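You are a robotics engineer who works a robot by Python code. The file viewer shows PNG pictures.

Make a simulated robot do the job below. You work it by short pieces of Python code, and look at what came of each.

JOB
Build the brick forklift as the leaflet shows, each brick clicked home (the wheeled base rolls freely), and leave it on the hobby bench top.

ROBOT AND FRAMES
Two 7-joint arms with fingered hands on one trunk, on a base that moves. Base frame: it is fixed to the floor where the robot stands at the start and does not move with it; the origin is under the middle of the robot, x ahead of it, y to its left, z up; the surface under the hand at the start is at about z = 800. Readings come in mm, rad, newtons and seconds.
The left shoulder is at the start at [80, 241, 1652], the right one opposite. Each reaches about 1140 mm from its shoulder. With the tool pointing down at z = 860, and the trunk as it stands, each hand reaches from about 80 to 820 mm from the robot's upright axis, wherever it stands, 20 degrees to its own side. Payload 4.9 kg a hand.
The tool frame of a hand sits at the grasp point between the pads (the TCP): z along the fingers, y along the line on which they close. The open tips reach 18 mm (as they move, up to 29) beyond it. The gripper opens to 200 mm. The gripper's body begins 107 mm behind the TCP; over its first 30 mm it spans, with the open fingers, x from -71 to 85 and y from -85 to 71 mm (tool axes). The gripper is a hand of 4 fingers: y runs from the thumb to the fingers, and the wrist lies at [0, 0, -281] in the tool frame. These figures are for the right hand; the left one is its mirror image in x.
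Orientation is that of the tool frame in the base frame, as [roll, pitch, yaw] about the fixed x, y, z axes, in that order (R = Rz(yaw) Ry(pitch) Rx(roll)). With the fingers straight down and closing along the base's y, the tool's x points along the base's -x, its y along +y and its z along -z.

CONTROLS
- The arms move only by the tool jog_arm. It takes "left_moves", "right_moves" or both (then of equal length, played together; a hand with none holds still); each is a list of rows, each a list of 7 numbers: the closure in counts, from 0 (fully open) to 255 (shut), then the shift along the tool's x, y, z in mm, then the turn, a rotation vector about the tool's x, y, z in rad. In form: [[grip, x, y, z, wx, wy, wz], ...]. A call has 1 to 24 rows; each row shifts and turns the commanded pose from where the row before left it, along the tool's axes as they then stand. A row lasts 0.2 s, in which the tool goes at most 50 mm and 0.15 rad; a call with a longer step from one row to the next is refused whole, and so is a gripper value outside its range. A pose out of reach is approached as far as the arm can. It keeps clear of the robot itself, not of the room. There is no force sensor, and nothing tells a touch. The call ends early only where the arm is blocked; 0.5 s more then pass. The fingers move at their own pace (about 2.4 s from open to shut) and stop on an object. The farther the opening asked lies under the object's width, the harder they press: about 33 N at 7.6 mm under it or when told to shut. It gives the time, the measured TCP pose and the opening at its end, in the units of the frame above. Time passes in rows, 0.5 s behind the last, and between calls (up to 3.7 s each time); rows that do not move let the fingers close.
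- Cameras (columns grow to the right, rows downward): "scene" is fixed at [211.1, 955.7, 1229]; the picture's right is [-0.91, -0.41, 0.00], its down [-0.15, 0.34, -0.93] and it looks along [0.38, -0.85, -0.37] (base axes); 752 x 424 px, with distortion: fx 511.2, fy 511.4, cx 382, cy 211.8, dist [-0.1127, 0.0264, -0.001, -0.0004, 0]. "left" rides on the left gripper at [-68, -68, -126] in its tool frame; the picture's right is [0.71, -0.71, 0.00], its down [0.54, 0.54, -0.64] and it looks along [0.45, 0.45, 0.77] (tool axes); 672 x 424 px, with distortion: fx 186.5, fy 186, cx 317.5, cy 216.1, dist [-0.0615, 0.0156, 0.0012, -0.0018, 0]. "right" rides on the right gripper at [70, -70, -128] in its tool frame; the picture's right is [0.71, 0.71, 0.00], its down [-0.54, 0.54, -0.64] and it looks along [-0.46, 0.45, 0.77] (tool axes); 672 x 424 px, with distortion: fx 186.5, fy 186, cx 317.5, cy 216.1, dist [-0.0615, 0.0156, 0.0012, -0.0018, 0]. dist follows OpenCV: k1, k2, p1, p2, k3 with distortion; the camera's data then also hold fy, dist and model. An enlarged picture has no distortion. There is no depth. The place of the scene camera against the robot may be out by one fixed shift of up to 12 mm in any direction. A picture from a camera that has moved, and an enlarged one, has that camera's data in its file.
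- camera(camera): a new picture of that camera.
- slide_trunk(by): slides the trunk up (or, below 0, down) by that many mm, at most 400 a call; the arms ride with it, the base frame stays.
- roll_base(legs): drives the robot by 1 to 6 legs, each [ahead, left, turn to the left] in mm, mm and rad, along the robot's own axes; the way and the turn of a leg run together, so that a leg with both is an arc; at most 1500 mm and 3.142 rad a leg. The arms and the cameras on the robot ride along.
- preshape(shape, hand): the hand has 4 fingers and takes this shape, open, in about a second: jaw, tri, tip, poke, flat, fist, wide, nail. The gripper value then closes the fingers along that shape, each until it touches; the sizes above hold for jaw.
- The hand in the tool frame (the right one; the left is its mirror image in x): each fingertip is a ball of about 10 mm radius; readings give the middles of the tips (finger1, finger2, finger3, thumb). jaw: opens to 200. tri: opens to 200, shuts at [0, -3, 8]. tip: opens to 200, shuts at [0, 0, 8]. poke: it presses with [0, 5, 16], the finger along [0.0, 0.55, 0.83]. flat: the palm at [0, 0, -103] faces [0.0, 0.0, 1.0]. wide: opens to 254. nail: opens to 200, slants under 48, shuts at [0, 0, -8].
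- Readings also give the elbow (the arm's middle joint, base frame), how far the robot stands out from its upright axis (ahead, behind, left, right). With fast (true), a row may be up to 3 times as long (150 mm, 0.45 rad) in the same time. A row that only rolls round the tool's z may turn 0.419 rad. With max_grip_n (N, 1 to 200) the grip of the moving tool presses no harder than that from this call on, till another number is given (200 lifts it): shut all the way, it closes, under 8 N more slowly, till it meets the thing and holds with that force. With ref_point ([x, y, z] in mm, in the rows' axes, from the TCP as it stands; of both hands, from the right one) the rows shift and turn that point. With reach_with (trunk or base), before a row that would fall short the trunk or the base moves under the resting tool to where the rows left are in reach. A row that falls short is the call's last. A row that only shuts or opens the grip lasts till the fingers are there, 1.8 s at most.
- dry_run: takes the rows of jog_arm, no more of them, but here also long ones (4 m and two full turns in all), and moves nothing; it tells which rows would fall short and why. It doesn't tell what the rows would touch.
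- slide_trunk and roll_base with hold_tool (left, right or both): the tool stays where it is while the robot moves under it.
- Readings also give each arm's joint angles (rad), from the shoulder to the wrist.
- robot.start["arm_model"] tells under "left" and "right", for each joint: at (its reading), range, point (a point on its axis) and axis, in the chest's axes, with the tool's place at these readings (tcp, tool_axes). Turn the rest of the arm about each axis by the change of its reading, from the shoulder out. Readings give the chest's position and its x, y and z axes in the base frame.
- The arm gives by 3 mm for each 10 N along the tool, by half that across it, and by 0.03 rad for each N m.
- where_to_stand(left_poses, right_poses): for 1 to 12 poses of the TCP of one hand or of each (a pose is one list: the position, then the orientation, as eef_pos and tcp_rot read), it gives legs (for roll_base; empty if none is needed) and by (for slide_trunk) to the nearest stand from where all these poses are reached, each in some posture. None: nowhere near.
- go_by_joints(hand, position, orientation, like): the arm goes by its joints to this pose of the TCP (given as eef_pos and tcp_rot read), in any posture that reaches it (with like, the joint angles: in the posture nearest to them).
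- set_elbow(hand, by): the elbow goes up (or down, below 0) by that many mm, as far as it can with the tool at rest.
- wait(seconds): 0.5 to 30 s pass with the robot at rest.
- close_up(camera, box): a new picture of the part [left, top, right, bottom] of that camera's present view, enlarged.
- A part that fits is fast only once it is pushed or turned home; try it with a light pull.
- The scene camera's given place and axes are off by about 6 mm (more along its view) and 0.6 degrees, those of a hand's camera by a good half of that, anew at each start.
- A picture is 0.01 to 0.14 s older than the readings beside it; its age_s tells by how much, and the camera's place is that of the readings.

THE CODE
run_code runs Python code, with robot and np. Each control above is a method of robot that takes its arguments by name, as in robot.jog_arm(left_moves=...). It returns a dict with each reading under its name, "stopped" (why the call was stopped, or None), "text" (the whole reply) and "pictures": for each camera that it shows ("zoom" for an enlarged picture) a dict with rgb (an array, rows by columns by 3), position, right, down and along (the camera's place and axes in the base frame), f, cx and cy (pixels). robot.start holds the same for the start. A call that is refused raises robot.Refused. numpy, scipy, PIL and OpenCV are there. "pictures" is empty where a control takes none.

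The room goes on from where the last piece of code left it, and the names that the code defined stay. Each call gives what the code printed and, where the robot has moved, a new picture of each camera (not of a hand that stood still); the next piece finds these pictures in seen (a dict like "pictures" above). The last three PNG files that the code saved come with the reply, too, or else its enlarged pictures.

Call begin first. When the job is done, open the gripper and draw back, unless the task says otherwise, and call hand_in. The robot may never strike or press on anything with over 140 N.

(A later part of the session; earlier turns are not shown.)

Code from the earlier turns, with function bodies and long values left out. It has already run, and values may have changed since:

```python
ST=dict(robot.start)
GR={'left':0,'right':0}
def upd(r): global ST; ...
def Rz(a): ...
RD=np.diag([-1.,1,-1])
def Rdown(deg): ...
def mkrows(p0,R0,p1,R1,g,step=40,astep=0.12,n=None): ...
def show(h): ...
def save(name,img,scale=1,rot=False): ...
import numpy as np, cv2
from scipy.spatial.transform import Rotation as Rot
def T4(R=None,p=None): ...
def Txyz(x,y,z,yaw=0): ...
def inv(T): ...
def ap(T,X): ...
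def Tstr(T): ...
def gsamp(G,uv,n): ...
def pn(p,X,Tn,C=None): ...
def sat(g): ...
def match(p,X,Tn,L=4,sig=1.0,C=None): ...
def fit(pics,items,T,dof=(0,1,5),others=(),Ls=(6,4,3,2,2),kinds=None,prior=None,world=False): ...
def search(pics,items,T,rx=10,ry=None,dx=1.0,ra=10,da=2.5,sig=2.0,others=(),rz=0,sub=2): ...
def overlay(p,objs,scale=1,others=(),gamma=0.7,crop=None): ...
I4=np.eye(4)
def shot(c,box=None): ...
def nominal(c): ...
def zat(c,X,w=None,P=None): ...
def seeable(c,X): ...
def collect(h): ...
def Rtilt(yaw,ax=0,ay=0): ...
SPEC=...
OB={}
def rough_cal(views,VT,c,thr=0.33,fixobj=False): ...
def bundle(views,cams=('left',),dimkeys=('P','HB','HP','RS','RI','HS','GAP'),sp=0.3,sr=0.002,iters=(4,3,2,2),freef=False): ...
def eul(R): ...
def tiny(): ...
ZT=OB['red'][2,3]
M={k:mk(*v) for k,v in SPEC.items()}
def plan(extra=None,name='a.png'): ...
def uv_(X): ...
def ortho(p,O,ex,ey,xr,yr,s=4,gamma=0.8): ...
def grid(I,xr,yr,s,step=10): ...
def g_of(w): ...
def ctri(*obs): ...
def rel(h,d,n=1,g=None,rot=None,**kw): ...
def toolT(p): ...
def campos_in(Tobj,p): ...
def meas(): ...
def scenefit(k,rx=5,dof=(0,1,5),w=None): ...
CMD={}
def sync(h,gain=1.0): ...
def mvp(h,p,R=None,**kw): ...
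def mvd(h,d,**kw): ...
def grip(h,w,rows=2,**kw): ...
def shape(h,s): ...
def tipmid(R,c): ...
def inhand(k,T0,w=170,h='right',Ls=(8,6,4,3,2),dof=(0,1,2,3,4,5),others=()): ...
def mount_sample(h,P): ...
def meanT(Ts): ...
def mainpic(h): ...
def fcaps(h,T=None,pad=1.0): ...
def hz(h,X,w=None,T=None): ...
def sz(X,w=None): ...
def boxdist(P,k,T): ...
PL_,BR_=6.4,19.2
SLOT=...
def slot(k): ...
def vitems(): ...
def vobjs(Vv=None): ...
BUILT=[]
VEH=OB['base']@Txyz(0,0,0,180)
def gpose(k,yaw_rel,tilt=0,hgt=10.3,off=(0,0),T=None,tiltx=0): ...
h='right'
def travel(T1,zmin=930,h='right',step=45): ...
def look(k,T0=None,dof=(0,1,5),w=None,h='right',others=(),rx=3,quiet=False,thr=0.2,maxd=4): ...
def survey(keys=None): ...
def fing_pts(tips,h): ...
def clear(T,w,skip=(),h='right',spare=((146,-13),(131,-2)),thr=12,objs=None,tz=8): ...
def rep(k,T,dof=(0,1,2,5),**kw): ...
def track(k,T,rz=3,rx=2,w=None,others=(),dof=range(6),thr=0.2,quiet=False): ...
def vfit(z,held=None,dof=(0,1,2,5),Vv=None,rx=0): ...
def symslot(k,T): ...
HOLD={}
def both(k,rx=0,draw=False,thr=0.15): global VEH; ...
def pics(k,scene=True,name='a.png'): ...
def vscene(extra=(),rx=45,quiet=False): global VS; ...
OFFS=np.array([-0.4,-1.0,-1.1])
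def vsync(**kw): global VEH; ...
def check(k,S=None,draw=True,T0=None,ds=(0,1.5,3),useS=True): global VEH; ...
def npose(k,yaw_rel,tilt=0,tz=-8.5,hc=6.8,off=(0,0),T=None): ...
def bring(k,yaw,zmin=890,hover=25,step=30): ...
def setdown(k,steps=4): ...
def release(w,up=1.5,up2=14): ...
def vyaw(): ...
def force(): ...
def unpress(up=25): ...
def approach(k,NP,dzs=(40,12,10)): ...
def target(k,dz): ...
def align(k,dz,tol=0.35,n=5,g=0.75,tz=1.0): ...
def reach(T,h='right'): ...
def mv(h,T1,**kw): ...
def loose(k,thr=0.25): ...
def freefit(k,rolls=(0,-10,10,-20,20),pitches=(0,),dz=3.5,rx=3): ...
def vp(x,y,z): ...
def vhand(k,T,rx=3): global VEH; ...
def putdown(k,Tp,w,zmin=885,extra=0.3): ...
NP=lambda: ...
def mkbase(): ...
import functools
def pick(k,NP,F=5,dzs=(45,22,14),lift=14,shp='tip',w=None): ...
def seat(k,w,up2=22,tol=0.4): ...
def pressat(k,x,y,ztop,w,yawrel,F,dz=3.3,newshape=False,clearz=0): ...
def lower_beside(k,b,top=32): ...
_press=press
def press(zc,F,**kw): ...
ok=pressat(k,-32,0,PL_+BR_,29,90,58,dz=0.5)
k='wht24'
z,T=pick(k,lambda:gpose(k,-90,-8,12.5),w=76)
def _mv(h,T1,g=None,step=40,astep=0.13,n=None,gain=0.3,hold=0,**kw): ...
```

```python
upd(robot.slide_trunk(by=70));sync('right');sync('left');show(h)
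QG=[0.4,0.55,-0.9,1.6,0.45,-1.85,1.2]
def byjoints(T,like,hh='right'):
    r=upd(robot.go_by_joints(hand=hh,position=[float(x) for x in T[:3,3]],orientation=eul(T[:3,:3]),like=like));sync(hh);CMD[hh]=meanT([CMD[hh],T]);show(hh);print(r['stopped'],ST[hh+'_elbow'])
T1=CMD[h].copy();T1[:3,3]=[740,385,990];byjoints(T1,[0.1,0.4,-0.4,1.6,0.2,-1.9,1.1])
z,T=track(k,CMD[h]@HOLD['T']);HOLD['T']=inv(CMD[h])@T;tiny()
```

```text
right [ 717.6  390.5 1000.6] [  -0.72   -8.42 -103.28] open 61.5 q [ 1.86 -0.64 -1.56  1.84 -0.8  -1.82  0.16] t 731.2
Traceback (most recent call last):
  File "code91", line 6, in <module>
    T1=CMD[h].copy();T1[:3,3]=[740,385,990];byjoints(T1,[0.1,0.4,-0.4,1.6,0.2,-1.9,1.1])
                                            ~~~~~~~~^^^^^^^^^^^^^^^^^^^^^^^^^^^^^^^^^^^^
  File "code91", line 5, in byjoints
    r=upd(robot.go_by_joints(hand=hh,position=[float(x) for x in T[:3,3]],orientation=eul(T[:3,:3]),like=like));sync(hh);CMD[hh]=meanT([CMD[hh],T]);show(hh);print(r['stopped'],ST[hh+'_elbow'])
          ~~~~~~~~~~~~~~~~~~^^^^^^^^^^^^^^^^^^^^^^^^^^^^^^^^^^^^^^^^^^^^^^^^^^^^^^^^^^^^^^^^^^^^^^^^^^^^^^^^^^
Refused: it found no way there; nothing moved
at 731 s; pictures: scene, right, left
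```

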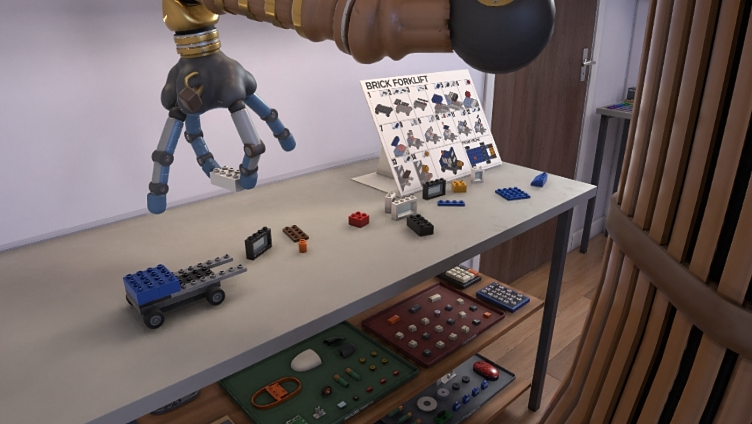

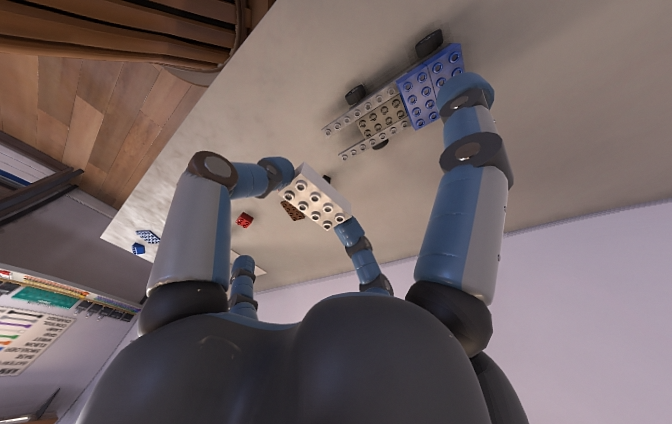

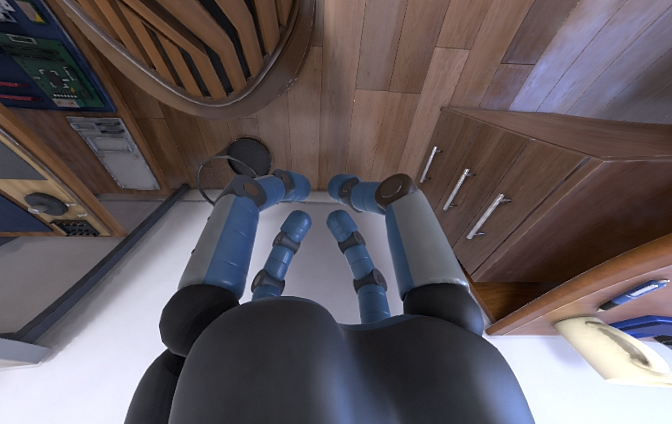

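```python
print(ST['right_elbow'])
r=upd(robot.set_elbow(hand='right',by=-120));sync(h);show(h);print(ST['right_elbow'],r['stopped'])
for pos,like in [([760,385,975],[0.3,0.3,-0.4,1.7,0.1,-1.9,1.0]),([800,385,965],[0.4,0.4,-0.6,1.6,0.25,-1.8,1.1]),([800,385,965],[0.0,0.3,0,1.6,0,-1.8,1.0])]:
    try:
        T1=CMD[h].copy();T1[:3,3]=pos;byjoints(T1,like);break
    except robot.Refused as e: print(e)
z,T=track(k,CMD[h]@HOLD['T']);HOLD['T']=inv(CMD[h])@T;tiny()
```

```text
[317.3, 418.4, 1222.6]
right [ 718.   390.8 1000.9] [  -0.66   -8.59 -103.34] open 61.5 q [ 1.86 -0.6  -1.59  1.84 -0.77 -1.85  0.19] t 732.0
[320.8, 404.2, 1214.8] None
right [760.6 383.9 973.9] [  -0.66   -8.25 -103.34] open 61.3 q [ 0.7   0.32 -1.01  1.71  0.22 -2.    1.  ] t 736.6
None [483.5, 137.5, 1168.3]
t736.6 z974.5 wht24 in tool [-1.69 -1.72 -20.20] yaw 90.11 tiltY -0.38 tiltX 8.05 0.45 61.3
at 737 s; pictures: scene, right, z.png
```

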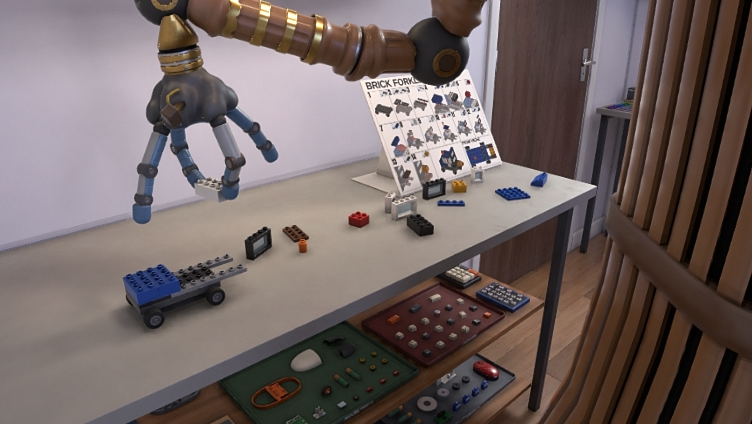

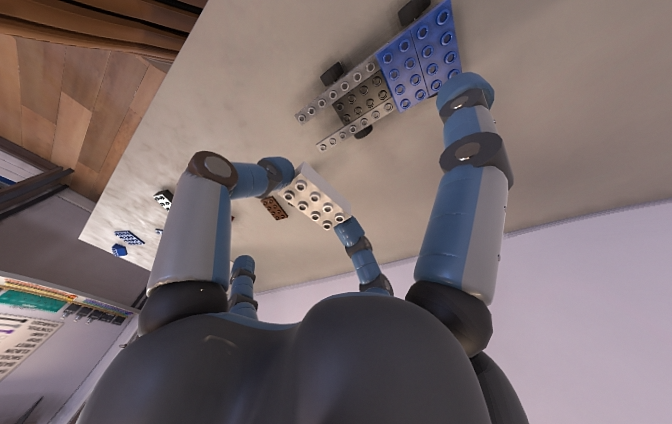

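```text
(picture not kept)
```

```python
bring(k,-113,hover=36,zmin=915,step=30)
lower_beside(k,[2,0,0])
seat(k,78)
ok=pressat(k,16,0,PL_+BR_,13,0,46);print(ok)
```

```text
scene veh [775.08 481.69 835.70] yaw -112.77 til moved [-0.03 -0.11] 0.42
right [769.7 464.6 896.4] [  -0.32   -8.08 -112.91] open 61.3 q [ 0.42  0.41 -0.91  1.39  0.29 -1.78  1.29] t 738.6
scene veh [775.21 481.61 835.70] yaw -112.84 til moved [0.03 0.15] 0.41
t739 z897.2 err(veh axes) [2.51 0.61 35.93] yaw 0.17 tiltY 0.09 tiltX -0.02 | inhand [ 1.76 -1.71 20.21] veh [774.36 481.48 834.31] 0.44 61.3
t740 z889.3 err(veh axes) [1.31 -0.79 28.80] yaw 0.15 tiltY -0.03 tiltX 0.01 | inhand [ 1.74 -1.69 20.25] veh [774.86 480.48 833.48] 0.44 61.3
t740 z888.7 err(veh axes) [2.05 0.11 28.45] yaw -0.24 tiltY -0.00 tiltX -0.04 | inhand [ 1.72 -1.55 20.26] veh [774.71 480.77 833.21] 0.44 61.3
t742 z876.2 err(veh axes) [2.38 0.73 15.14] yaw 0.16 tiltY -0.04 tiltX -0.17 | inhand [ 1.7  -1.32 20.22] veh [774.46 481.28 834.11] 0.46 61.2
t742 z868.1 err(veh axes) [2.11 -0.15 6.51] yaw 0.08 tiltY -0.07 tiltX 0.02 | inhand [ 1.66 -1.28 20.27] veh [774.67 481.26 834.56] 0.46 61.2
t743 z866.8 err(veh axes) [-0.11 -0.02 5.82] yaw 0.15 tiltY -0.02 tiltX -0.02 | inhand [ 1.67 -1.3  20.24] veh [774.62 481.05 833.97] 0.47 61.2
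t744 z865.8 err(veh axes) [0.52 -0.89 4.93] yaw 0.14 tiltY -0.04 tiltX -0.01 | inhand [ 1.65 -1.29 20.26] veh [775.67 481.26 833.85] 0.45 61.2
t744 z864.8 err(veh axes) [0.28 0.28 4.18] yaw 0.11 tiltY -0.04 tiltX -0.04 | inhand [ 1.68 -1.32 20.22] veh [775.2  481.64 833.64] 0.45 61.2
t744 z863.8 err(veh axes) [0.20 0.14 3.36] yaw -0.03 tiltY -0.04 tiltX -0.08 | inhand [ 1.61 -1.15 19.95] veh [775.33 481.66 833.72] 0.45 61.3
t745 z862.8 err(veh axes) [0.19 0.15 3.32] yaw -0.04 tiltY -0.02 tiltX -0.14 | inhand [ 1.61 -1.28 19.91] veh [775.22 481.71 832.81] 0.45 61.3
grip 78 -> 78.2 [0.0, 48.1, 7.6] [0.3, -47.7, 7.7]
veh [774.94 481.46 834.17] yaw -113.16 0.45 tcp in veh [14.68  1.63 51.39]
free wht24 [0.18 0.19 3.27] yaw -0.06 tiltY -0.06 tiltX -0.22 0.48
grip 13 -> 13.3 [0.5, 15.7, 8.5] [-0.2, -16.9, 8.4]
veh [774.69 482.20 833.68] yaw -112.80 0.45 tcp in veh [16.38  0.78 65.41]
veh [774.54 481.28 833.94] yaw -112.82 0.45 tcp in veh [15.1  -0.22 52.84]
!! sank too far
press (dz,F): [(4.8, 5), (3.4, 10), (2.9, 19), (2.9, 29), (0.4, 30), (-1.3, 35), (-3.5, 37)]
grip 90 -> 89.4 [0.3, 55.2, 8.2] [-0.3, -55.0, 8.2]
  hand wht24 err [0.01 0.03 -0.15] yaw -0.07 tiltY 0.19 tiltX -0.11 sc 0.49 0.45 veh [767.09 471.04 835.03] yaw -114.96
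  scene wht24 err [-0.01 0.01 -0.08] yaw -0.20 tiltY 0.16 tiltX -0.05 sc 0.56 0.4 veh [767.85 472.58 835.70] yaw -114.94
True
at 770 s; pictures: scene, right, a.png
```

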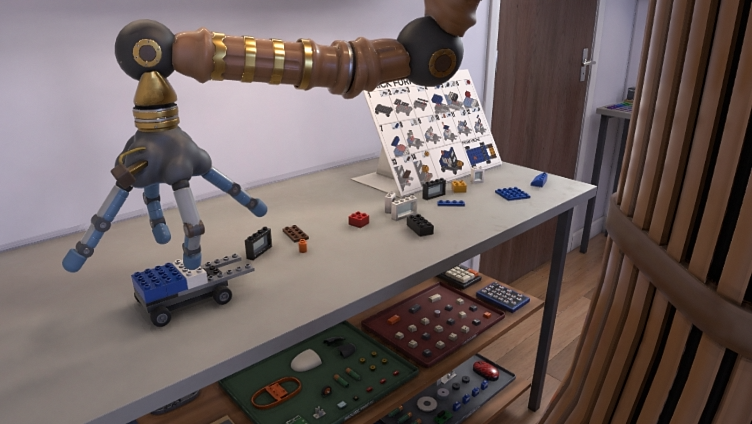

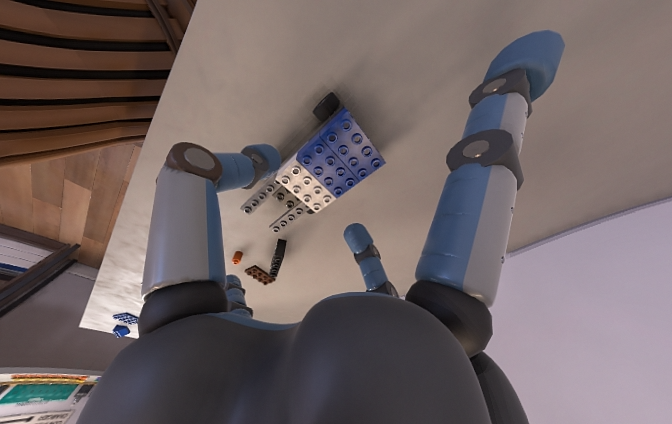

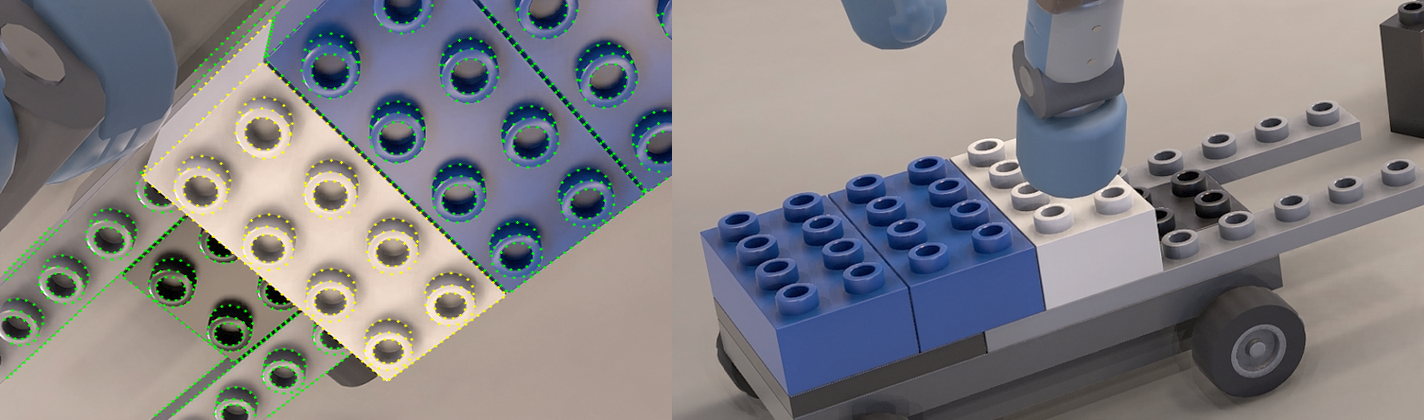

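```python
BUILT.append(k);OB.pop(k,None)
k='blk24'
mvd(h,[0,0,30],step=15);shape(h,'jaw');grip(h,3,rows=4,max_grip_n=200)
yb=np.degrees(np.arctan2(OB[k][1,0],OB[k][0,0]))
travel(T4(Rdown(yb-45),OB[k][:3,3]+[0,0,75]+OB[k][:3,0]*45),zmin=930);show(h)
z,T=look(k,dof=(0,1,2,5),thr=0.15);OB[k]=T
mvp(h,OB[k][:3,3]+[0,0,55],step=15,gain=0);mvp(h,OB[k][:3,3]+[0,0,41],step=4,gain=0);print(round(force()),ST['right_fingertips'])
mvd(h,[0,0,-1.8],gain=0);print(round(force()))
mvd(h,-OB[k][:3,0]*28,step=4,gain=0);mvd(h,[0,0,5],step=2,gain=0);mvd(h,[0,0,30]+OB[k][:3,0]*40,step=15)
OB[k]=OB[k]@Txyz(-28,0,0);z,T=look(k,dof=(0,1,2,5),rx=6,thr=0.15);OB[k]=T
for tl in(-4,0,4): print(tl,clear(gpose(k,-90,tl,13),74,(k,),spare=((146,-13),(131,-2),(125,2))))
save('a.png',overlay(z,[(M[k],T)]))
```

```text
grip 3 -> 32.1 [0.0, 25.0, 7.5] [0.0, -27.2, 8.6]
right [565.3  11.7 876.5] [ -0.15  -0.06 -88.04] open 0.0 q [ 1.07 -0.38 -0.1   2.06 -0.04 -1.68 -0.59] t 782.3
blk24 [533.82 43.58 802.89] yaw -43.44 tiltY 0.00 tiltX 0.00 | tool [-32.60 -31.22 -74.37] yaw 44.71 tiltY -0.02 tiltX 0.04 0.48
0 [[8.7, -0.4, 9.1], [-0.8, 9.7, 9.7], [-9.5, -0.1, 8.6], [0.0, -10.8, 6.9]]
6
blk24 [515.85 60.04 802.78] yaw -43.52 tiltY 0.00 tiltX 0.00 | tool [-25.51 -25.86 -74.51] yaw 44.71 tiltY -0.03 tiltX 0.05 0.27
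-4 {'s+:table': -0.0}
0 {'s+:table': 8.7, 's-:table': 8.7}
4 {'s-:table': -0.0}
at 789 s; pictures: scene, right, a.png
```

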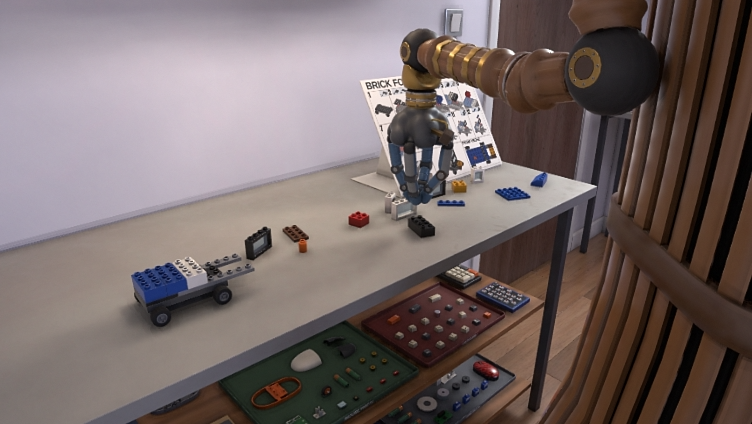

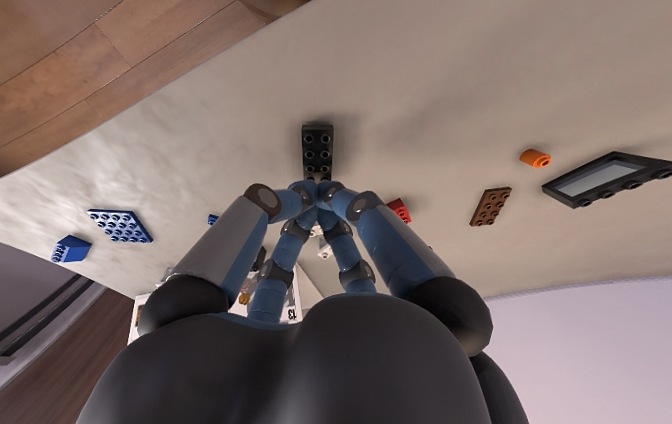

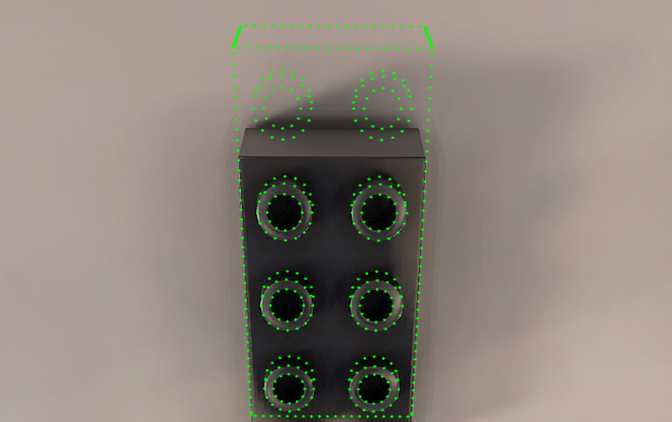

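```python
OB[k]=OB[k]@Txyz(16,0,0);z,T=look(k,dof=(0,1,2,5),rx=3,thr=0.33);OB[k]=T
grip(h,14,rows=4)
mvp(h,OB[k][:3,3]+[0,0,58],Rdown(yb),step=15,gain=0.3);mvp(h,OB[k][:3,3]+[0,0,37.5],step=3,gain=0);print(round(force()),ST['right_fingertips'])
mvd(h,-OB[k][:3,0]*26,step=4,gain=0);mvd(h,[0,0,7],step=2,gain=0);mvd(h,[0,0,32],step=15);mvp(h,CMD[h][:3,3]+OB[k][:3,0]*50,Rdown(yb-45),step=15)
z=hz(h,ap(OB[k],np.array([-20,0,15.])),150)
T,s=search([z],[(M[k],I4)],OB[k]@Txyz(-15,0,0),20,ry=3,dx=1,ra=4,da=2,sub=4);T,i=fit([z],[(M[k],I4)],T,(0,1,2,5));print(Tstr(T),i['sc'],(inv(OB[k])@T)[:3,3]);OB[k]=T
for tl in(-4,0,4): print(tl,clear(gpose(k,-90,tl,13),74,(k,),spare=((146,-13),(131,-2),(125,2))))
save('a.png',overlay(z,[(M[k],T)]))
```

```text
blk24 [527.40 49.10 802.98] yaw -43.48 tiltY 0.00 tiltX 0.00 | tool [-14.23 -14.64 -74.31] yaw 44.75 tiltY -0.03 tiltX 0.05 0.4
grip 14 -> 13.2 [0.1, 17.3, 8.3] [-0.4, -16.3, 8.3]
2 [[17.2, -0.3, 7.8], [0.1, 17.3, 8.3], [-17.3, 0.5, 8.3], [-0.4, -16.3, 8.3]]
[510.43 66.20 802.68] yaw -42.97 tiltY 0.00 tiltX 0.00 0.4874760377541178 [-24.08   0.73  -0.29]
-4 {'s+:table': -0.1}
0 {'s+:table': 8.6, 's-:table': 8.6}
4 {'s-:table': -0.1}
at 800 s; pictures: scene, right, a.png
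```

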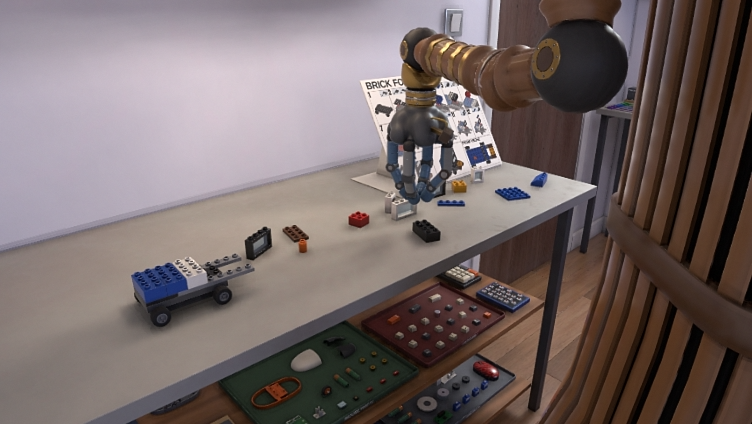

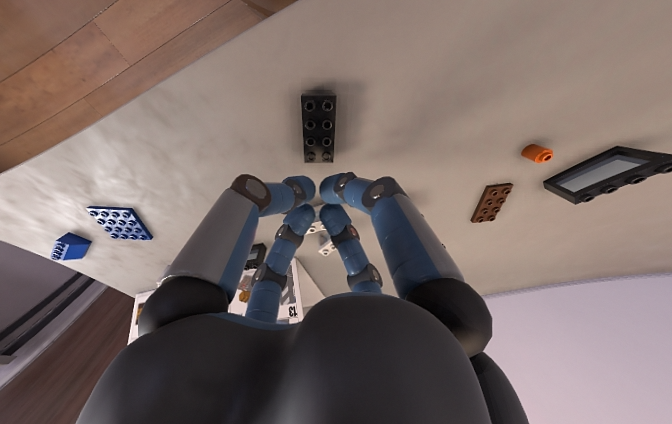

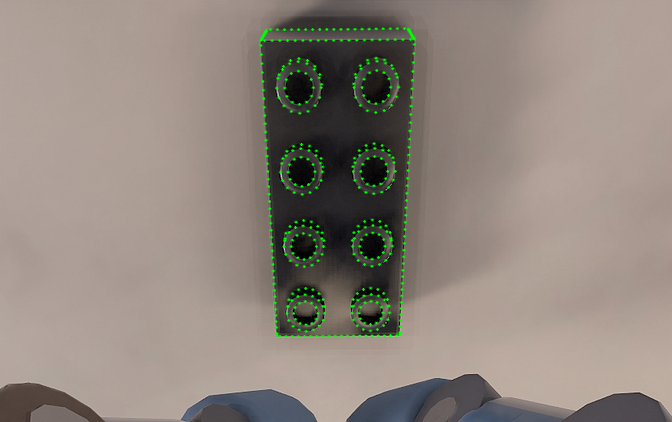

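```python
_look=look
look=functools.partial(_look,thr=0.3)
def outward(z=975):
    """after a pick near the body: go out and make sure the elbow is ahead before swinging to the site"""
    if CMD[h][2,3]<930: mvd(h,[0,0,930-CMD[h][2,3]],step=15)
    R=CMD[h][:3,:3];yw=np.degrees(Rot.from_matrix(R@RD.T).as_euler('ZYX')[0]);yw=(yw+270)%360-270
    R1=Rz(np.radians(-113-yw))@R
    if CMD[h][1,3]<60: travel(T4(Rz(np.radians((-113-yw)*0.7))@R,[600,100,935]),step=35)
    travel(T4(R1,[760,200,950]),step=30);q=ST['right_joint angles'];print('q',q)
    if q[1]<0.1 or q[0]>1.1:
        mvd(h,[0,0,z-CMD[h][2,3]],step=15);byjoints(T4(R1,[790,260,z]),[0.3,0.3,-0.4,1.7,0.1,-1.9,1.0])
    z_,T=track(k,CMD[h]@HOLD['T']);HOLD['T']=inv(CMD[h])@T
z,T=pick(k,lambda:gpose(k,-90,0,13,off=(0,4)),F=3.5,w=74)
outward();HOLD['bias']=np.array([2,0,0]);print(ST['right_fingertips'])
bring(k,-113,hover=40,zmin=915,step=30);print(ST['right_fingertips'],ap(inv(VEH)@CMD[h],np.array(ST['right_fingertips'][0])));pics(k)
```

```text
grip 74 -> 74.7 [0.4, 46.6, 7.3] [0.3, -46.5, 9.1]
right [513.2  70.1 870.4] [   0.09    0.11 -132.9 ] open 74.7 q [ 1.54 -0.63 -0.36  2.15 -0.2  -1.55 -0.07] t 807.7
blk24 [511.03 64.59 802.57] yaw -43.29 tiltY 0.00 tiltX 0.00 | tool [5.04 1.69 -66.63] yaw 89.67 tiltY 0.03 tiltX -0.03 0.44
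blk24 [510.80 64.41 802.01] yaw -43.17 tiltY 0.00 tiltX 0.00 | tool [4.29 -0.04 -43.56] yaw 90.12 tiltY 0.00 tiltX 0.00 0.44
blk24 [509.65 65.43 801.88] yaw -43.09 tiltY 0.00 tiltX 0.00 | tool [4.04 -1.54 -35.13] yaw 90.08 tiltY 0.00 tiltX 0.00 0.44
Traceback (most recent call last):
  File "code96", line 14, in <module>
    z,T=pick(k,lambda:gpose(k,-90,0,13,off=(0,4)),F=3.5,w=74)
        ~~~~^^^^^^^^^^^^^^^^^^^^^^^^^^^^^^^^^^^^^^^^^^^^^^^^^
  File "code84", line 20, in pick
    mv(h,NP(),step=4,gain=0);z,T=rep(k,T)
                                 ~~~^^^^^
  File "code48", line 3, in rep
    z,T=look(k,T,dof=dof,rx=0,quiet=True,**kw)
        ~~~~^^^^^^^^^^^^^^^^^^^^^^^^^^^^^^^^^^
  File "code40", line 10, in look
    save('bad.png',overlay(z,[(M[k],T)]));raise RuntimeError('poor fit for '+k)
                                          ^^^^^^^^^^^^^^^^^^^^^^^^^^^^^^^^^^^^^
RuntimeError: poor fit for blk24
at 811 s; pictures: scene, right, bad.png
```

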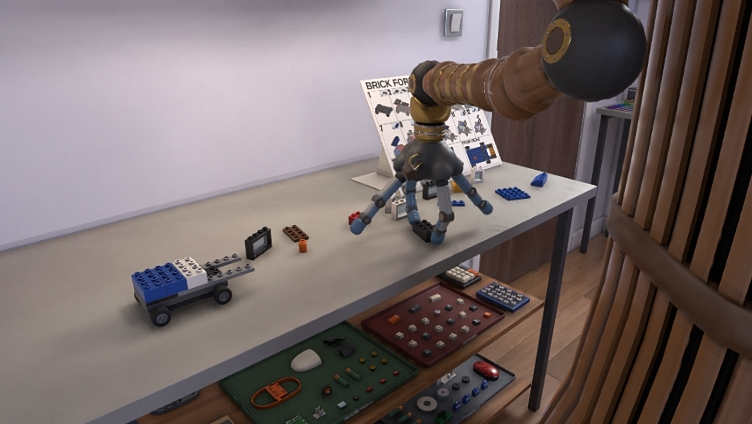

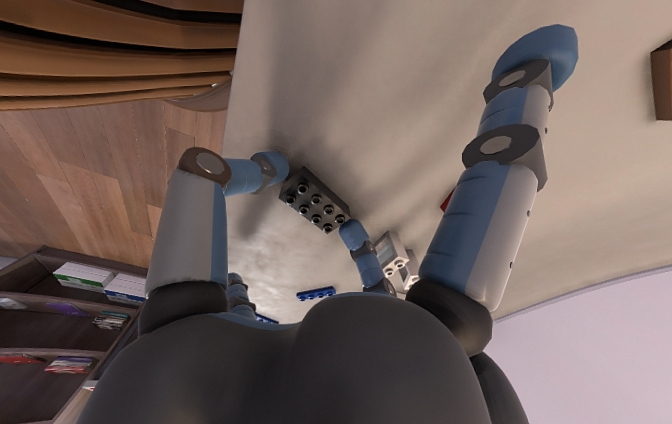

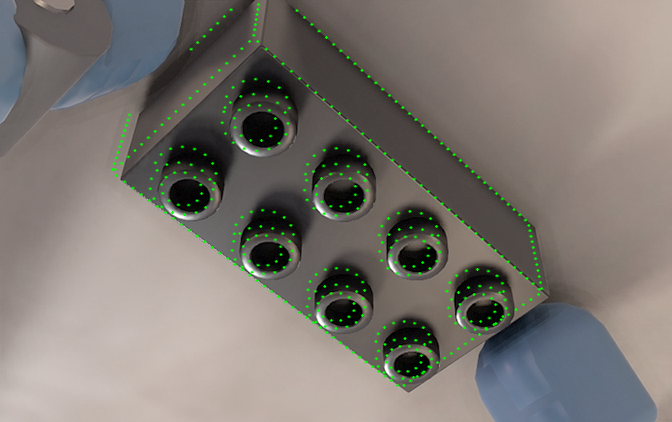

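```python
def rep(k,T,dof=(0,1,2,5),**kw):
    z,T=look(k,T,dof=dof,rx=2.25,quiet=True,**kw)
    print(round(CMD[h][2,3],1),'in tool',Tstr(inv(CMD[h]@T4(RD))@T),ST[h+'_fingertips'][1],ST[h+'_fingertips'][3],ST[h+'_opening']);return z,T
def closeup_lift(k,T,F,lift=14):
    grip(h,0,rows=4,max_grip_n=F);z,T=track(k,T);Th=inv(CMD[h])@T
    mvd(h,[0,0,lift],step=4,gain=0);z,T=track(k,CMD[h]@Th,rz=3);HOLD['T']=inv(CMD[h])@T;print(ST[h+'_fingertips'])
    HOLD['bias']=np.zeros(3);HOLD['fixR']=None
z,T=rep(k,OB[k]);closeup_lift(k,T,3.5)
outward();HOLD['bias']=np.array([2,0,0]);print(ST['right_fingertips'])
bring(k,-113,hover=40,zmin=915,step=30);print(ST['right_fingertips'],ap(inv(VEH)@CMD[h],np.array(ST['right_fingertips'][0])));pics(k)
```

```text
822.9 in tool [3.07 1.35 -21.22] yaw 89.60 tiltY 0.00 tiltX 0.00 [0.4, 46.6, 7.3] [0.3, -46.5, 9.1] 74.7
grip 0 -> 59.2 [0.0, 39.5, 7.4] [0.0, -40.0, 8.0]
t812.2 z822.9 blk24 in tool [3.55 0.06 -21.79] yaw 89.89 tiltY -0.38 tiltX 0.17 0.44 59.2
t813.5 z836.9 blk24 in tool [3.46 0.04 -21.78] yaw 89.88 tiltY -0.38 tiltX 0.34 0.43 59.1
[[129.6, -0.2, 0.1], [0.0, 39.5, 7.4], [-135.5, -1.6, -3.8], [0.0, -40.0, 8.0]]
!! off right [ 0.72  4.26 -1.    0.   -0.    0.  ]
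q [1.534, 0.044, -1.248, 1.887, 0.044, -1.902, 0.557]
right [789.6 260.7 975.2] [   0.03    0.29 -112.96] open 59.1 q [ 0.57  0.11 -0.4   1.84  0.05 -1.94  0.67] t 823.7
None [402.4, 157.7, 1144.0]
t823.7 z975.1 blk24 in tool [3.09 -0.16 -21.20] yaw 89.80 tiltY -0.10 tiltX -0.04 0.46 59.1
[[129.6, -0.2, 0.1], [0.0, 39.5, 7.4], [-135.5, -1.6, -3.8], [0.0, -40.0, 8.0]]
scene veh [767.90 472.59 835.70] yaw -114.92 til moved [ 0.07 -0.01] 0.43
right [748.2 427.9 902.1] [  -0.09   -0.23 -114.8 ] open 59.1 q [ 0.31  0.16 -0.52  1.62  0.08 -1.76  1.08] t 826.4
scene veh [768.00 472.56 835.70] yaw -114.96 til moved [-0.02  0.11] 0.41
t826 z902.4 err(veh axes) [3.21 1.56 39.60] yaw 0.20 tiltY 0.33 tiltX 0.13 | inhand [-3.13  0.02 21.39] veh [766.92 472.84 834.69] 0.45 59.1
[[129.6, -0.2, 0.1], [0.0, 39.5, 7.4], [-135.5, -1.6, -3.8], [0.0, -40.0, 8.0]] [-81.53   0.68  67.5 ]
at 826 s; pictures: scene, right, a.png
```

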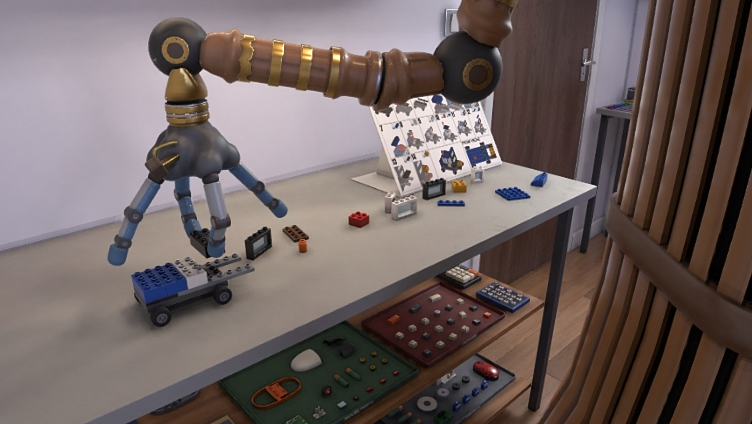

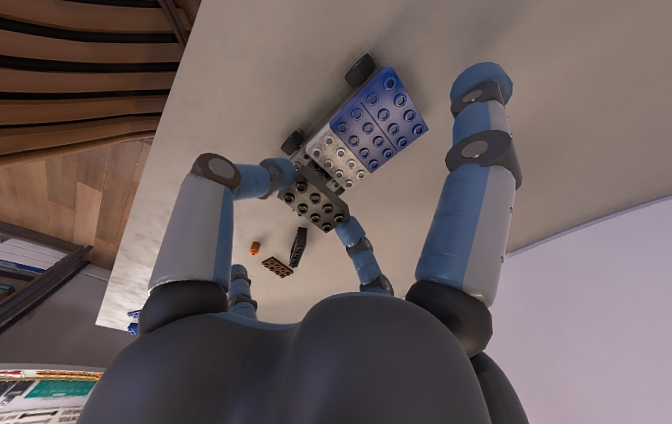

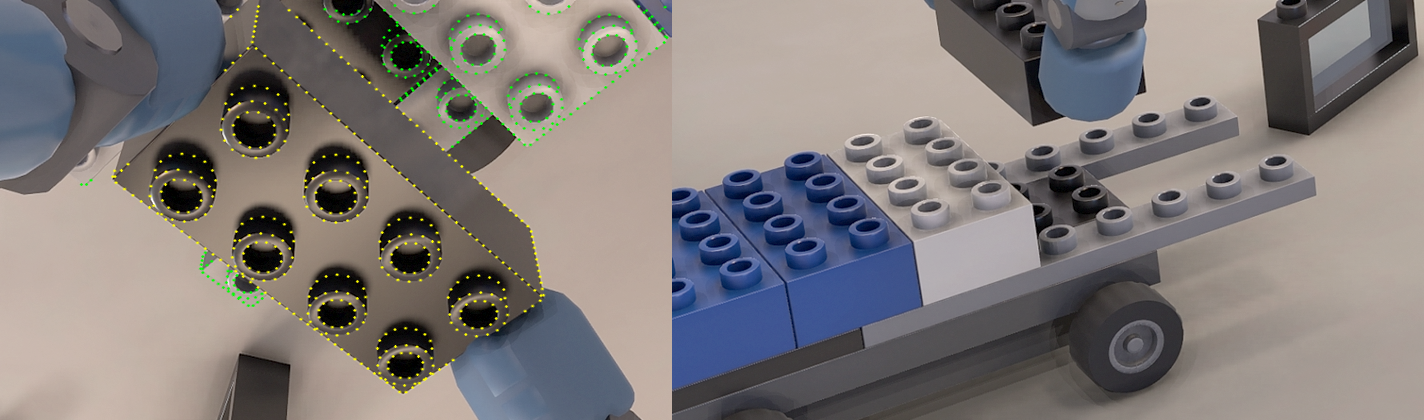

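```python
def _press(zc,F,step=1.5,comp=0.03,verbose=True,dstep=3.0):
    log=[];sh=np.array(ST['chest position'])+np.array(ST['chest axes']).T@np.array([73,-241 if h=='right' else 241,0]);rad=CMD[h][:3,3]-sh;rad[2]=0;rad/=np.linalg.norm(rad)
    f=0;applied=0
    for i in range(40):
        fn=f+dstep/0.3 if f>3 else 0;d=max(0,fn*comp-applied);applied+=d
        mvd(h,np.array([0,0,-dstep])-rad*d,step=step,gain=0);f=force();log.append((round(ST[h+'_eef_pos'][2]-zc,1),round(f)))
        if ST[h+'_eef_pos'][2]<zc-3.0: print('!! sank too far');break
        if f>=F-4 or CMD[h][2,3]<zc-F*0.3-6: break
    HOLD['comp']=rad*applied;print('tips under load',ST[h+'_fingertips'][1],ST[h+'_fingertips'][3])
    return log
lower_beside(k,[2,0,0])
seat(k,78)
ok=pressat(k,41,0,PL_+BR_,13,0,40);print(ok)
BUILT.append(k);OB.pop(k,None)
ok=pressat(k,32,0,PL_+BR_,29,90,56,dz=0.5);print(ok)
```

```text
t827 z890.8 err(veh axes) [0.60 -0.04 28.03] yaw 0.01 tiltY -0.05 tiltX -0.09 | inhand [-3.05 -0.09 21.25] veh [766.37 471.65 834.8 ] 0.45 59.1
t828 z890.7 err(veh axes) [1.95 -0.47 27.28] yaw 0.05 tiltY 0.10 tiltX 0.05 | inhand [-3.09 -0.01 21.35] veh [766.95 471.65 835.42] 0.45 59.1
t829 z879.4 err(veh axes) [1.73 0.15 17.58] yaw -0.01 tiltY -0.15 tiltX -0.08 | inhand [-3.06 -0.08 21.27] veh [766.68 471.52 833.91] 0.45 59.1
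t830 z868.9 err(veh axes) [1.64 -1.08 6.52] yaw 0.07 tiltY -0.03 tiltX 0.01 | inhand [-3.09 -0.06 21.29] veh [767.55 470.69 834.38] 0.46 59.1
t830 z869.2 err(veh axes) [2.12 -0.40 7.49] yaw 0.03 tiltY -0.04 tiltX -0.03 | inhand [-3.06 -0.1  21.25] veh [767.76 470.86 833.81] 0.46 59.1
t831 z866.9 err(veh axes) [0.09 1.49 4.89] yaw 0.09 tiltY 0.06 tiltX 0.05 | inhand [-3.08 -0.06 21.29] veh [766.49 471.4  834.07] 0.47 59.1
t831 z867.2 err(veh axes) [0.97 0.19 5.38] yaw -0.41 tiltY 0.00 tiltX -0.02 | inhand [-3.06 -0.08 21.26] veh [766.67 472.28 833.84] 0.47 59.1
t832 z867.0 err(veh axes) [-0.07 -0.68 5.42] yaw 0.10 tiltY -0.02 tiltX -0.01 | inhand [-3.06 -0.09 21.25] veh [767.32 471.53 833.67] 0.47 59.1
t832 z866.9 err(veh axes) [0.77 -0.61 5.12] yaw 0.05 tiltY -0.03 tiltX -0.06 | inhand [-2.99 -0.17 21.14] veh [768.02 472.05 833.92] 0.47 59.1
t833 z865.9 err(veh axes) [0.30 0.29 3.24] yaw 0.22 tiltY 0.26 tiltX 0.25 | inhand [-3.3   0.21 21.61] veh [767.95 471.82 834.33] 0.47 59.2
t834 z864.9 err(veh axes) [0.15 0.12 3.54] yaw 0.11 tiltY -0.21 tiltX -0.21 | inhand [-3.28  0.07 20.82] veh [767.93 471.68 833.82] 0.47 60.8
grip 78 -> 77.3 [-0.3, 48.5, 8.5] [0.4, -47.7, 8.2]
veh [767.73 472.14 834.45] yaw -115.28 0.47 tcp in veh [45.1   0.43 53.22]
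free blk24 [0.06 0.19 3.79] yaw 0.23 tiltY 0.62 tiltX -0.17 0.45
grip 13 -> 13.1 [0.5, 15.4, 7.6] [-0.4, -15.8, 8.6]
veh [767.04 472.05 834.70] yaw -114.93 0.47 tcp in veh [40.5   0.35 63.97]
veh [768.10 472.71 835.14] yaw -114.92 0.45 tcp in veh [42.04 -0.69 52.66]
tips under load [-0.4, 14.5, 6.9] [0.2, -16.1, 8.5]
press (dz,F): [(3.8, 2), (3.3, 10), (3.0, 19), (2.9, 29), (1.9, 35), (-0.3, 38)]
grip 90 -> 91.7 [-0.4, 55.0, 8.9] [0.1, -55.0, 8.3]
  hand blk24 err [0.00 -0.01 0.34] yaw -0.06 tiltY -1.19 tiltX -0.01 sc 0.42 0.47 veh [766.69 470.95 833.99] yaw -114.96
  scene blk24 err [-0.02 0.01 0.25] yaw -0.41 tiltY -1.46 tiltX 0.04 sc 0.41 0.43 veh [767.04 471.09 835.70] yaw -115.06
True
grip 29 -> 30.3 [-0.3, 24.9, 8.7] [-0.2, -24.7, 8.0]
veh [767.14 469.66 834.29] yaw -115.29 0.4 tcp in veh [31.63 -0.21 61.4 ]
veh [766.92 469.40 835.17] yaw -115.34 0.38 tcp in veh [31.68  0.12 49.41]
tips under load [-0.1, 24.3, 7.6] [0.4, -23.7, 7.9]
press (dz,F): [(0.2, -1), (-1.7, 3), (-2.0, 12), (-1.1, 25), (-1.0, 35), (-1.4, 44), (-2.2, 51), (-2.7, 59)]
grip 90 -> 90.3 [0.2, 54.9, 8.3] [0.0, -54.8, 8.9]
  hand blk24 err [-0.02 -0.02 0.40] yaw -0.18 tiltY -1.34 tiltX 0.19 sc 0.43 0.42 veh [770.92 477.30 833.76] yaw -115.20
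  scene blk24 err [-0.04 0.01 0.22] yaw 0.01 tiltY -1.21 tiltX -0.04 sc 0.43 0.43 veh [770.77 479.04 835.70] yaw -115.10
True
at 879 s; pictures: scene, right, a.png
```

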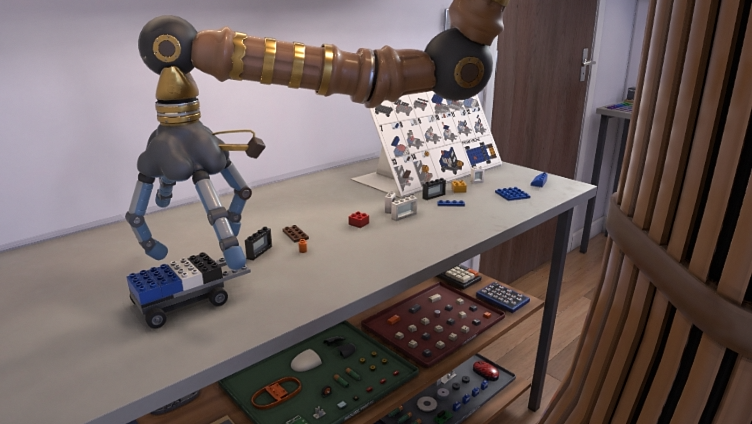

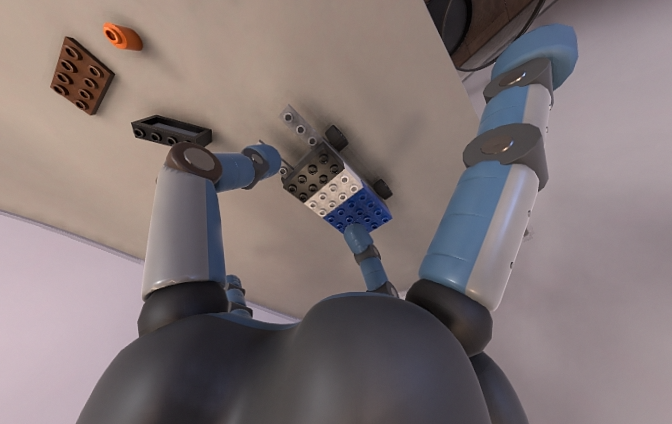

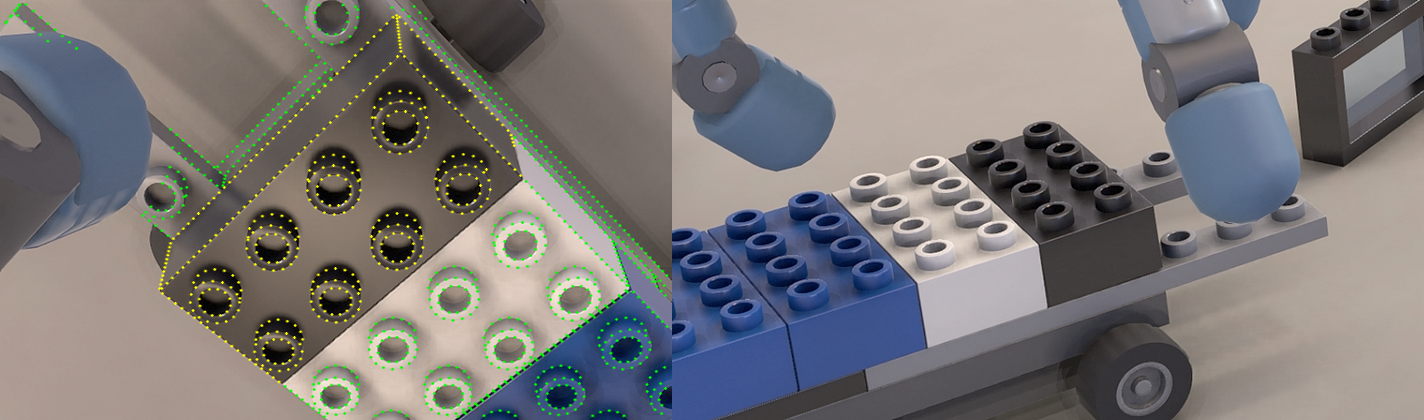

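```python
import inspect
print(SPEC)
print(SLOT)
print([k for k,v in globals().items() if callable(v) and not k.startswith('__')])
print({k:Tstr(v) for k,v in OB.items()})
print(HOLD.keys(), BUILT, OFFS, ZT)
print(ST.keys())
```

```text
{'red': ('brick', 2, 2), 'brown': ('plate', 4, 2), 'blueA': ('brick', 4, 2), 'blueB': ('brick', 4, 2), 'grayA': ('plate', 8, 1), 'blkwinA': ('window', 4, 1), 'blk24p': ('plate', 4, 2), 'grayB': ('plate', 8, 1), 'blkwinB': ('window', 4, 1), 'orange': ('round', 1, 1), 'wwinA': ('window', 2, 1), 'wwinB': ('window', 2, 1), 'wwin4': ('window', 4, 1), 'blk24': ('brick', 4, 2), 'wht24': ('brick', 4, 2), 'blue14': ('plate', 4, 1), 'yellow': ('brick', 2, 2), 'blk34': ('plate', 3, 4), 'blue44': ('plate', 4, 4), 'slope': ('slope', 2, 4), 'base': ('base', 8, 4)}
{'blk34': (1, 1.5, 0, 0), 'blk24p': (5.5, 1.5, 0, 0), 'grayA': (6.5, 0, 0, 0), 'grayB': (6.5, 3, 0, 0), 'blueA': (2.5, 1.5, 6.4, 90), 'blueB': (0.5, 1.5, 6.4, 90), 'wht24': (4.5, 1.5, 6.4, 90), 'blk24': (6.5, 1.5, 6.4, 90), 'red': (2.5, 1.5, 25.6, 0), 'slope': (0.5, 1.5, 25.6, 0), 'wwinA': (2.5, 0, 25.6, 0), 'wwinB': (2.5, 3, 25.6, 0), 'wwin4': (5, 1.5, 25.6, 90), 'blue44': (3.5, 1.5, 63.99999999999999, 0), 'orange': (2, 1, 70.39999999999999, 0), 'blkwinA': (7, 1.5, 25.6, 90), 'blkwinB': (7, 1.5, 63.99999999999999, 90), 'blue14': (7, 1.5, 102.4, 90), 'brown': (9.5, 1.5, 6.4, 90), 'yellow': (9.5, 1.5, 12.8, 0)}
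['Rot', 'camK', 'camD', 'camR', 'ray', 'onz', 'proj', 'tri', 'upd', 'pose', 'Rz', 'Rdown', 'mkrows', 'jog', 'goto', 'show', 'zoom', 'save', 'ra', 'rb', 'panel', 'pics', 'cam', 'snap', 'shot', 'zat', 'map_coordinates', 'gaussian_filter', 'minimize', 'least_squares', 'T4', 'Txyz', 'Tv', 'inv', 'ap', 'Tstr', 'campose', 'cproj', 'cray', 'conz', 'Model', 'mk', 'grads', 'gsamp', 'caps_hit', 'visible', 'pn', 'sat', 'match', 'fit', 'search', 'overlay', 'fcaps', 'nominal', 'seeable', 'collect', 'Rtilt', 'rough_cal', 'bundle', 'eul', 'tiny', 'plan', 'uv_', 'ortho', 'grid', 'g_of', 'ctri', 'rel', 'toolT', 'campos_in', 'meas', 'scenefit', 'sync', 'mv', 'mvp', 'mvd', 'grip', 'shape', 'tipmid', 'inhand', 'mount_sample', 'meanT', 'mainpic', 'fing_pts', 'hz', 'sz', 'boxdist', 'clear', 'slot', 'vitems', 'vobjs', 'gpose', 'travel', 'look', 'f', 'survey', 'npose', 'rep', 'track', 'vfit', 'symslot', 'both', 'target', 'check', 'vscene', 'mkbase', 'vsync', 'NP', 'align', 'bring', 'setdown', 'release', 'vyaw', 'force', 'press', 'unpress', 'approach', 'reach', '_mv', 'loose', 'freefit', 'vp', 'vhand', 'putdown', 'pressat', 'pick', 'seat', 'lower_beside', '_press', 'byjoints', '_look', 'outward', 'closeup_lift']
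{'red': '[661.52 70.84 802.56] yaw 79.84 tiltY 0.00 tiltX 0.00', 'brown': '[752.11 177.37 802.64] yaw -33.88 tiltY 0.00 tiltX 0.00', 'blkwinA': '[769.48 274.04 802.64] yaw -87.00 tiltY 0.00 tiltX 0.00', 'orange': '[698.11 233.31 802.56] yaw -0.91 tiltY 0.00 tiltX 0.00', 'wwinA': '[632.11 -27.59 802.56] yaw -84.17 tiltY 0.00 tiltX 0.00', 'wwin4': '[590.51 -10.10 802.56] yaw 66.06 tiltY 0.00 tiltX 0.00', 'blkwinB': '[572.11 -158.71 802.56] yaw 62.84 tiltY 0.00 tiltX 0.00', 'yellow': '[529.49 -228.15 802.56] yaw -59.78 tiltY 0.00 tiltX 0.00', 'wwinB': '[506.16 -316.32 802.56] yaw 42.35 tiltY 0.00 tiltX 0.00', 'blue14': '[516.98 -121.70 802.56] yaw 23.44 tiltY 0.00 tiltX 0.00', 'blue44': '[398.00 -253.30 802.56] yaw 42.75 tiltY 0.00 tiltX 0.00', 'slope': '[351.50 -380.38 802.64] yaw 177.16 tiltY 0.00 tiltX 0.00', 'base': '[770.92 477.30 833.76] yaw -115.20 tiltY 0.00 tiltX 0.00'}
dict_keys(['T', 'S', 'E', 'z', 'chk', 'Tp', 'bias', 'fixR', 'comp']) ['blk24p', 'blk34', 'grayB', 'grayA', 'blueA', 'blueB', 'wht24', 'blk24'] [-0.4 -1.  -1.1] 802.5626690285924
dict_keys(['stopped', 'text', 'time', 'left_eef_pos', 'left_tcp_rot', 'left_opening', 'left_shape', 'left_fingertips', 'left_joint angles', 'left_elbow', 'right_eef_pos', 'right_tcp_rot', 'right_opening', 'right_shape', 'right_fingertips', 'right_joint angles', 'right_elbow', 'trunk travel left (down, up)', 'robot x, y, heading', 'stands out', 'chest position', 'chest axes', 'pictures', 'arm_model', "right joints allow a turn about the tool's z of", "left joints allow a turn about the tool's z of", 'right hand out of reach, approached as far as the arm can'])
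at 879 s; pictures: none, as the robot has not moved
```

```python
show('right');show('left');print(ST['right_fingertips'],ST['right_shape'])
k='blk24';T=check(k)
r=robot.camera(camera='scene');save('b.png',r['pictures']['scene']['rgb'],1.5)
r=robot.camera(camera='right');save('c.png',r['pictures']['right']['rgb'],1.5)
```

```text
right [753.5 441.7 905.7] [ -0.15   0.11 -25.07] open 90.3 q [ 0.37  0.19 -0.62  1.6   0.12 -1.76 -0.44] t 878.7
left [-42.6 693.6 777.7] [ -0.15   0.17 -65.81] open 29.9 q [ 0.09 -1.03  0.39  1.93  0.4  -0.97 -0.53] t 878.7
[[145.3, 0.5, -12.1], [0.2, 54.9, 8.3], [-145.7, -0.2, -13.1], [0.0, -54.8, 8.9]] tip
  hand blk24 err [-0.02 -0.02 0.40] yaw -0.18 tiltY -1.34 tiltX 0.19 sc 0.44 0.42 veh [770.92 477.30 833.76] yaw -115.20
  scene blk24 err [-0.04 0.01 0.22] yaw 0.04 tiltY -1.20 tiltX -0.02 sc 0.43 0.43 veh [770.77 479.04 835.70] yaw -115.10
at 879 s; pictures: a.png, b.png, c.png
```

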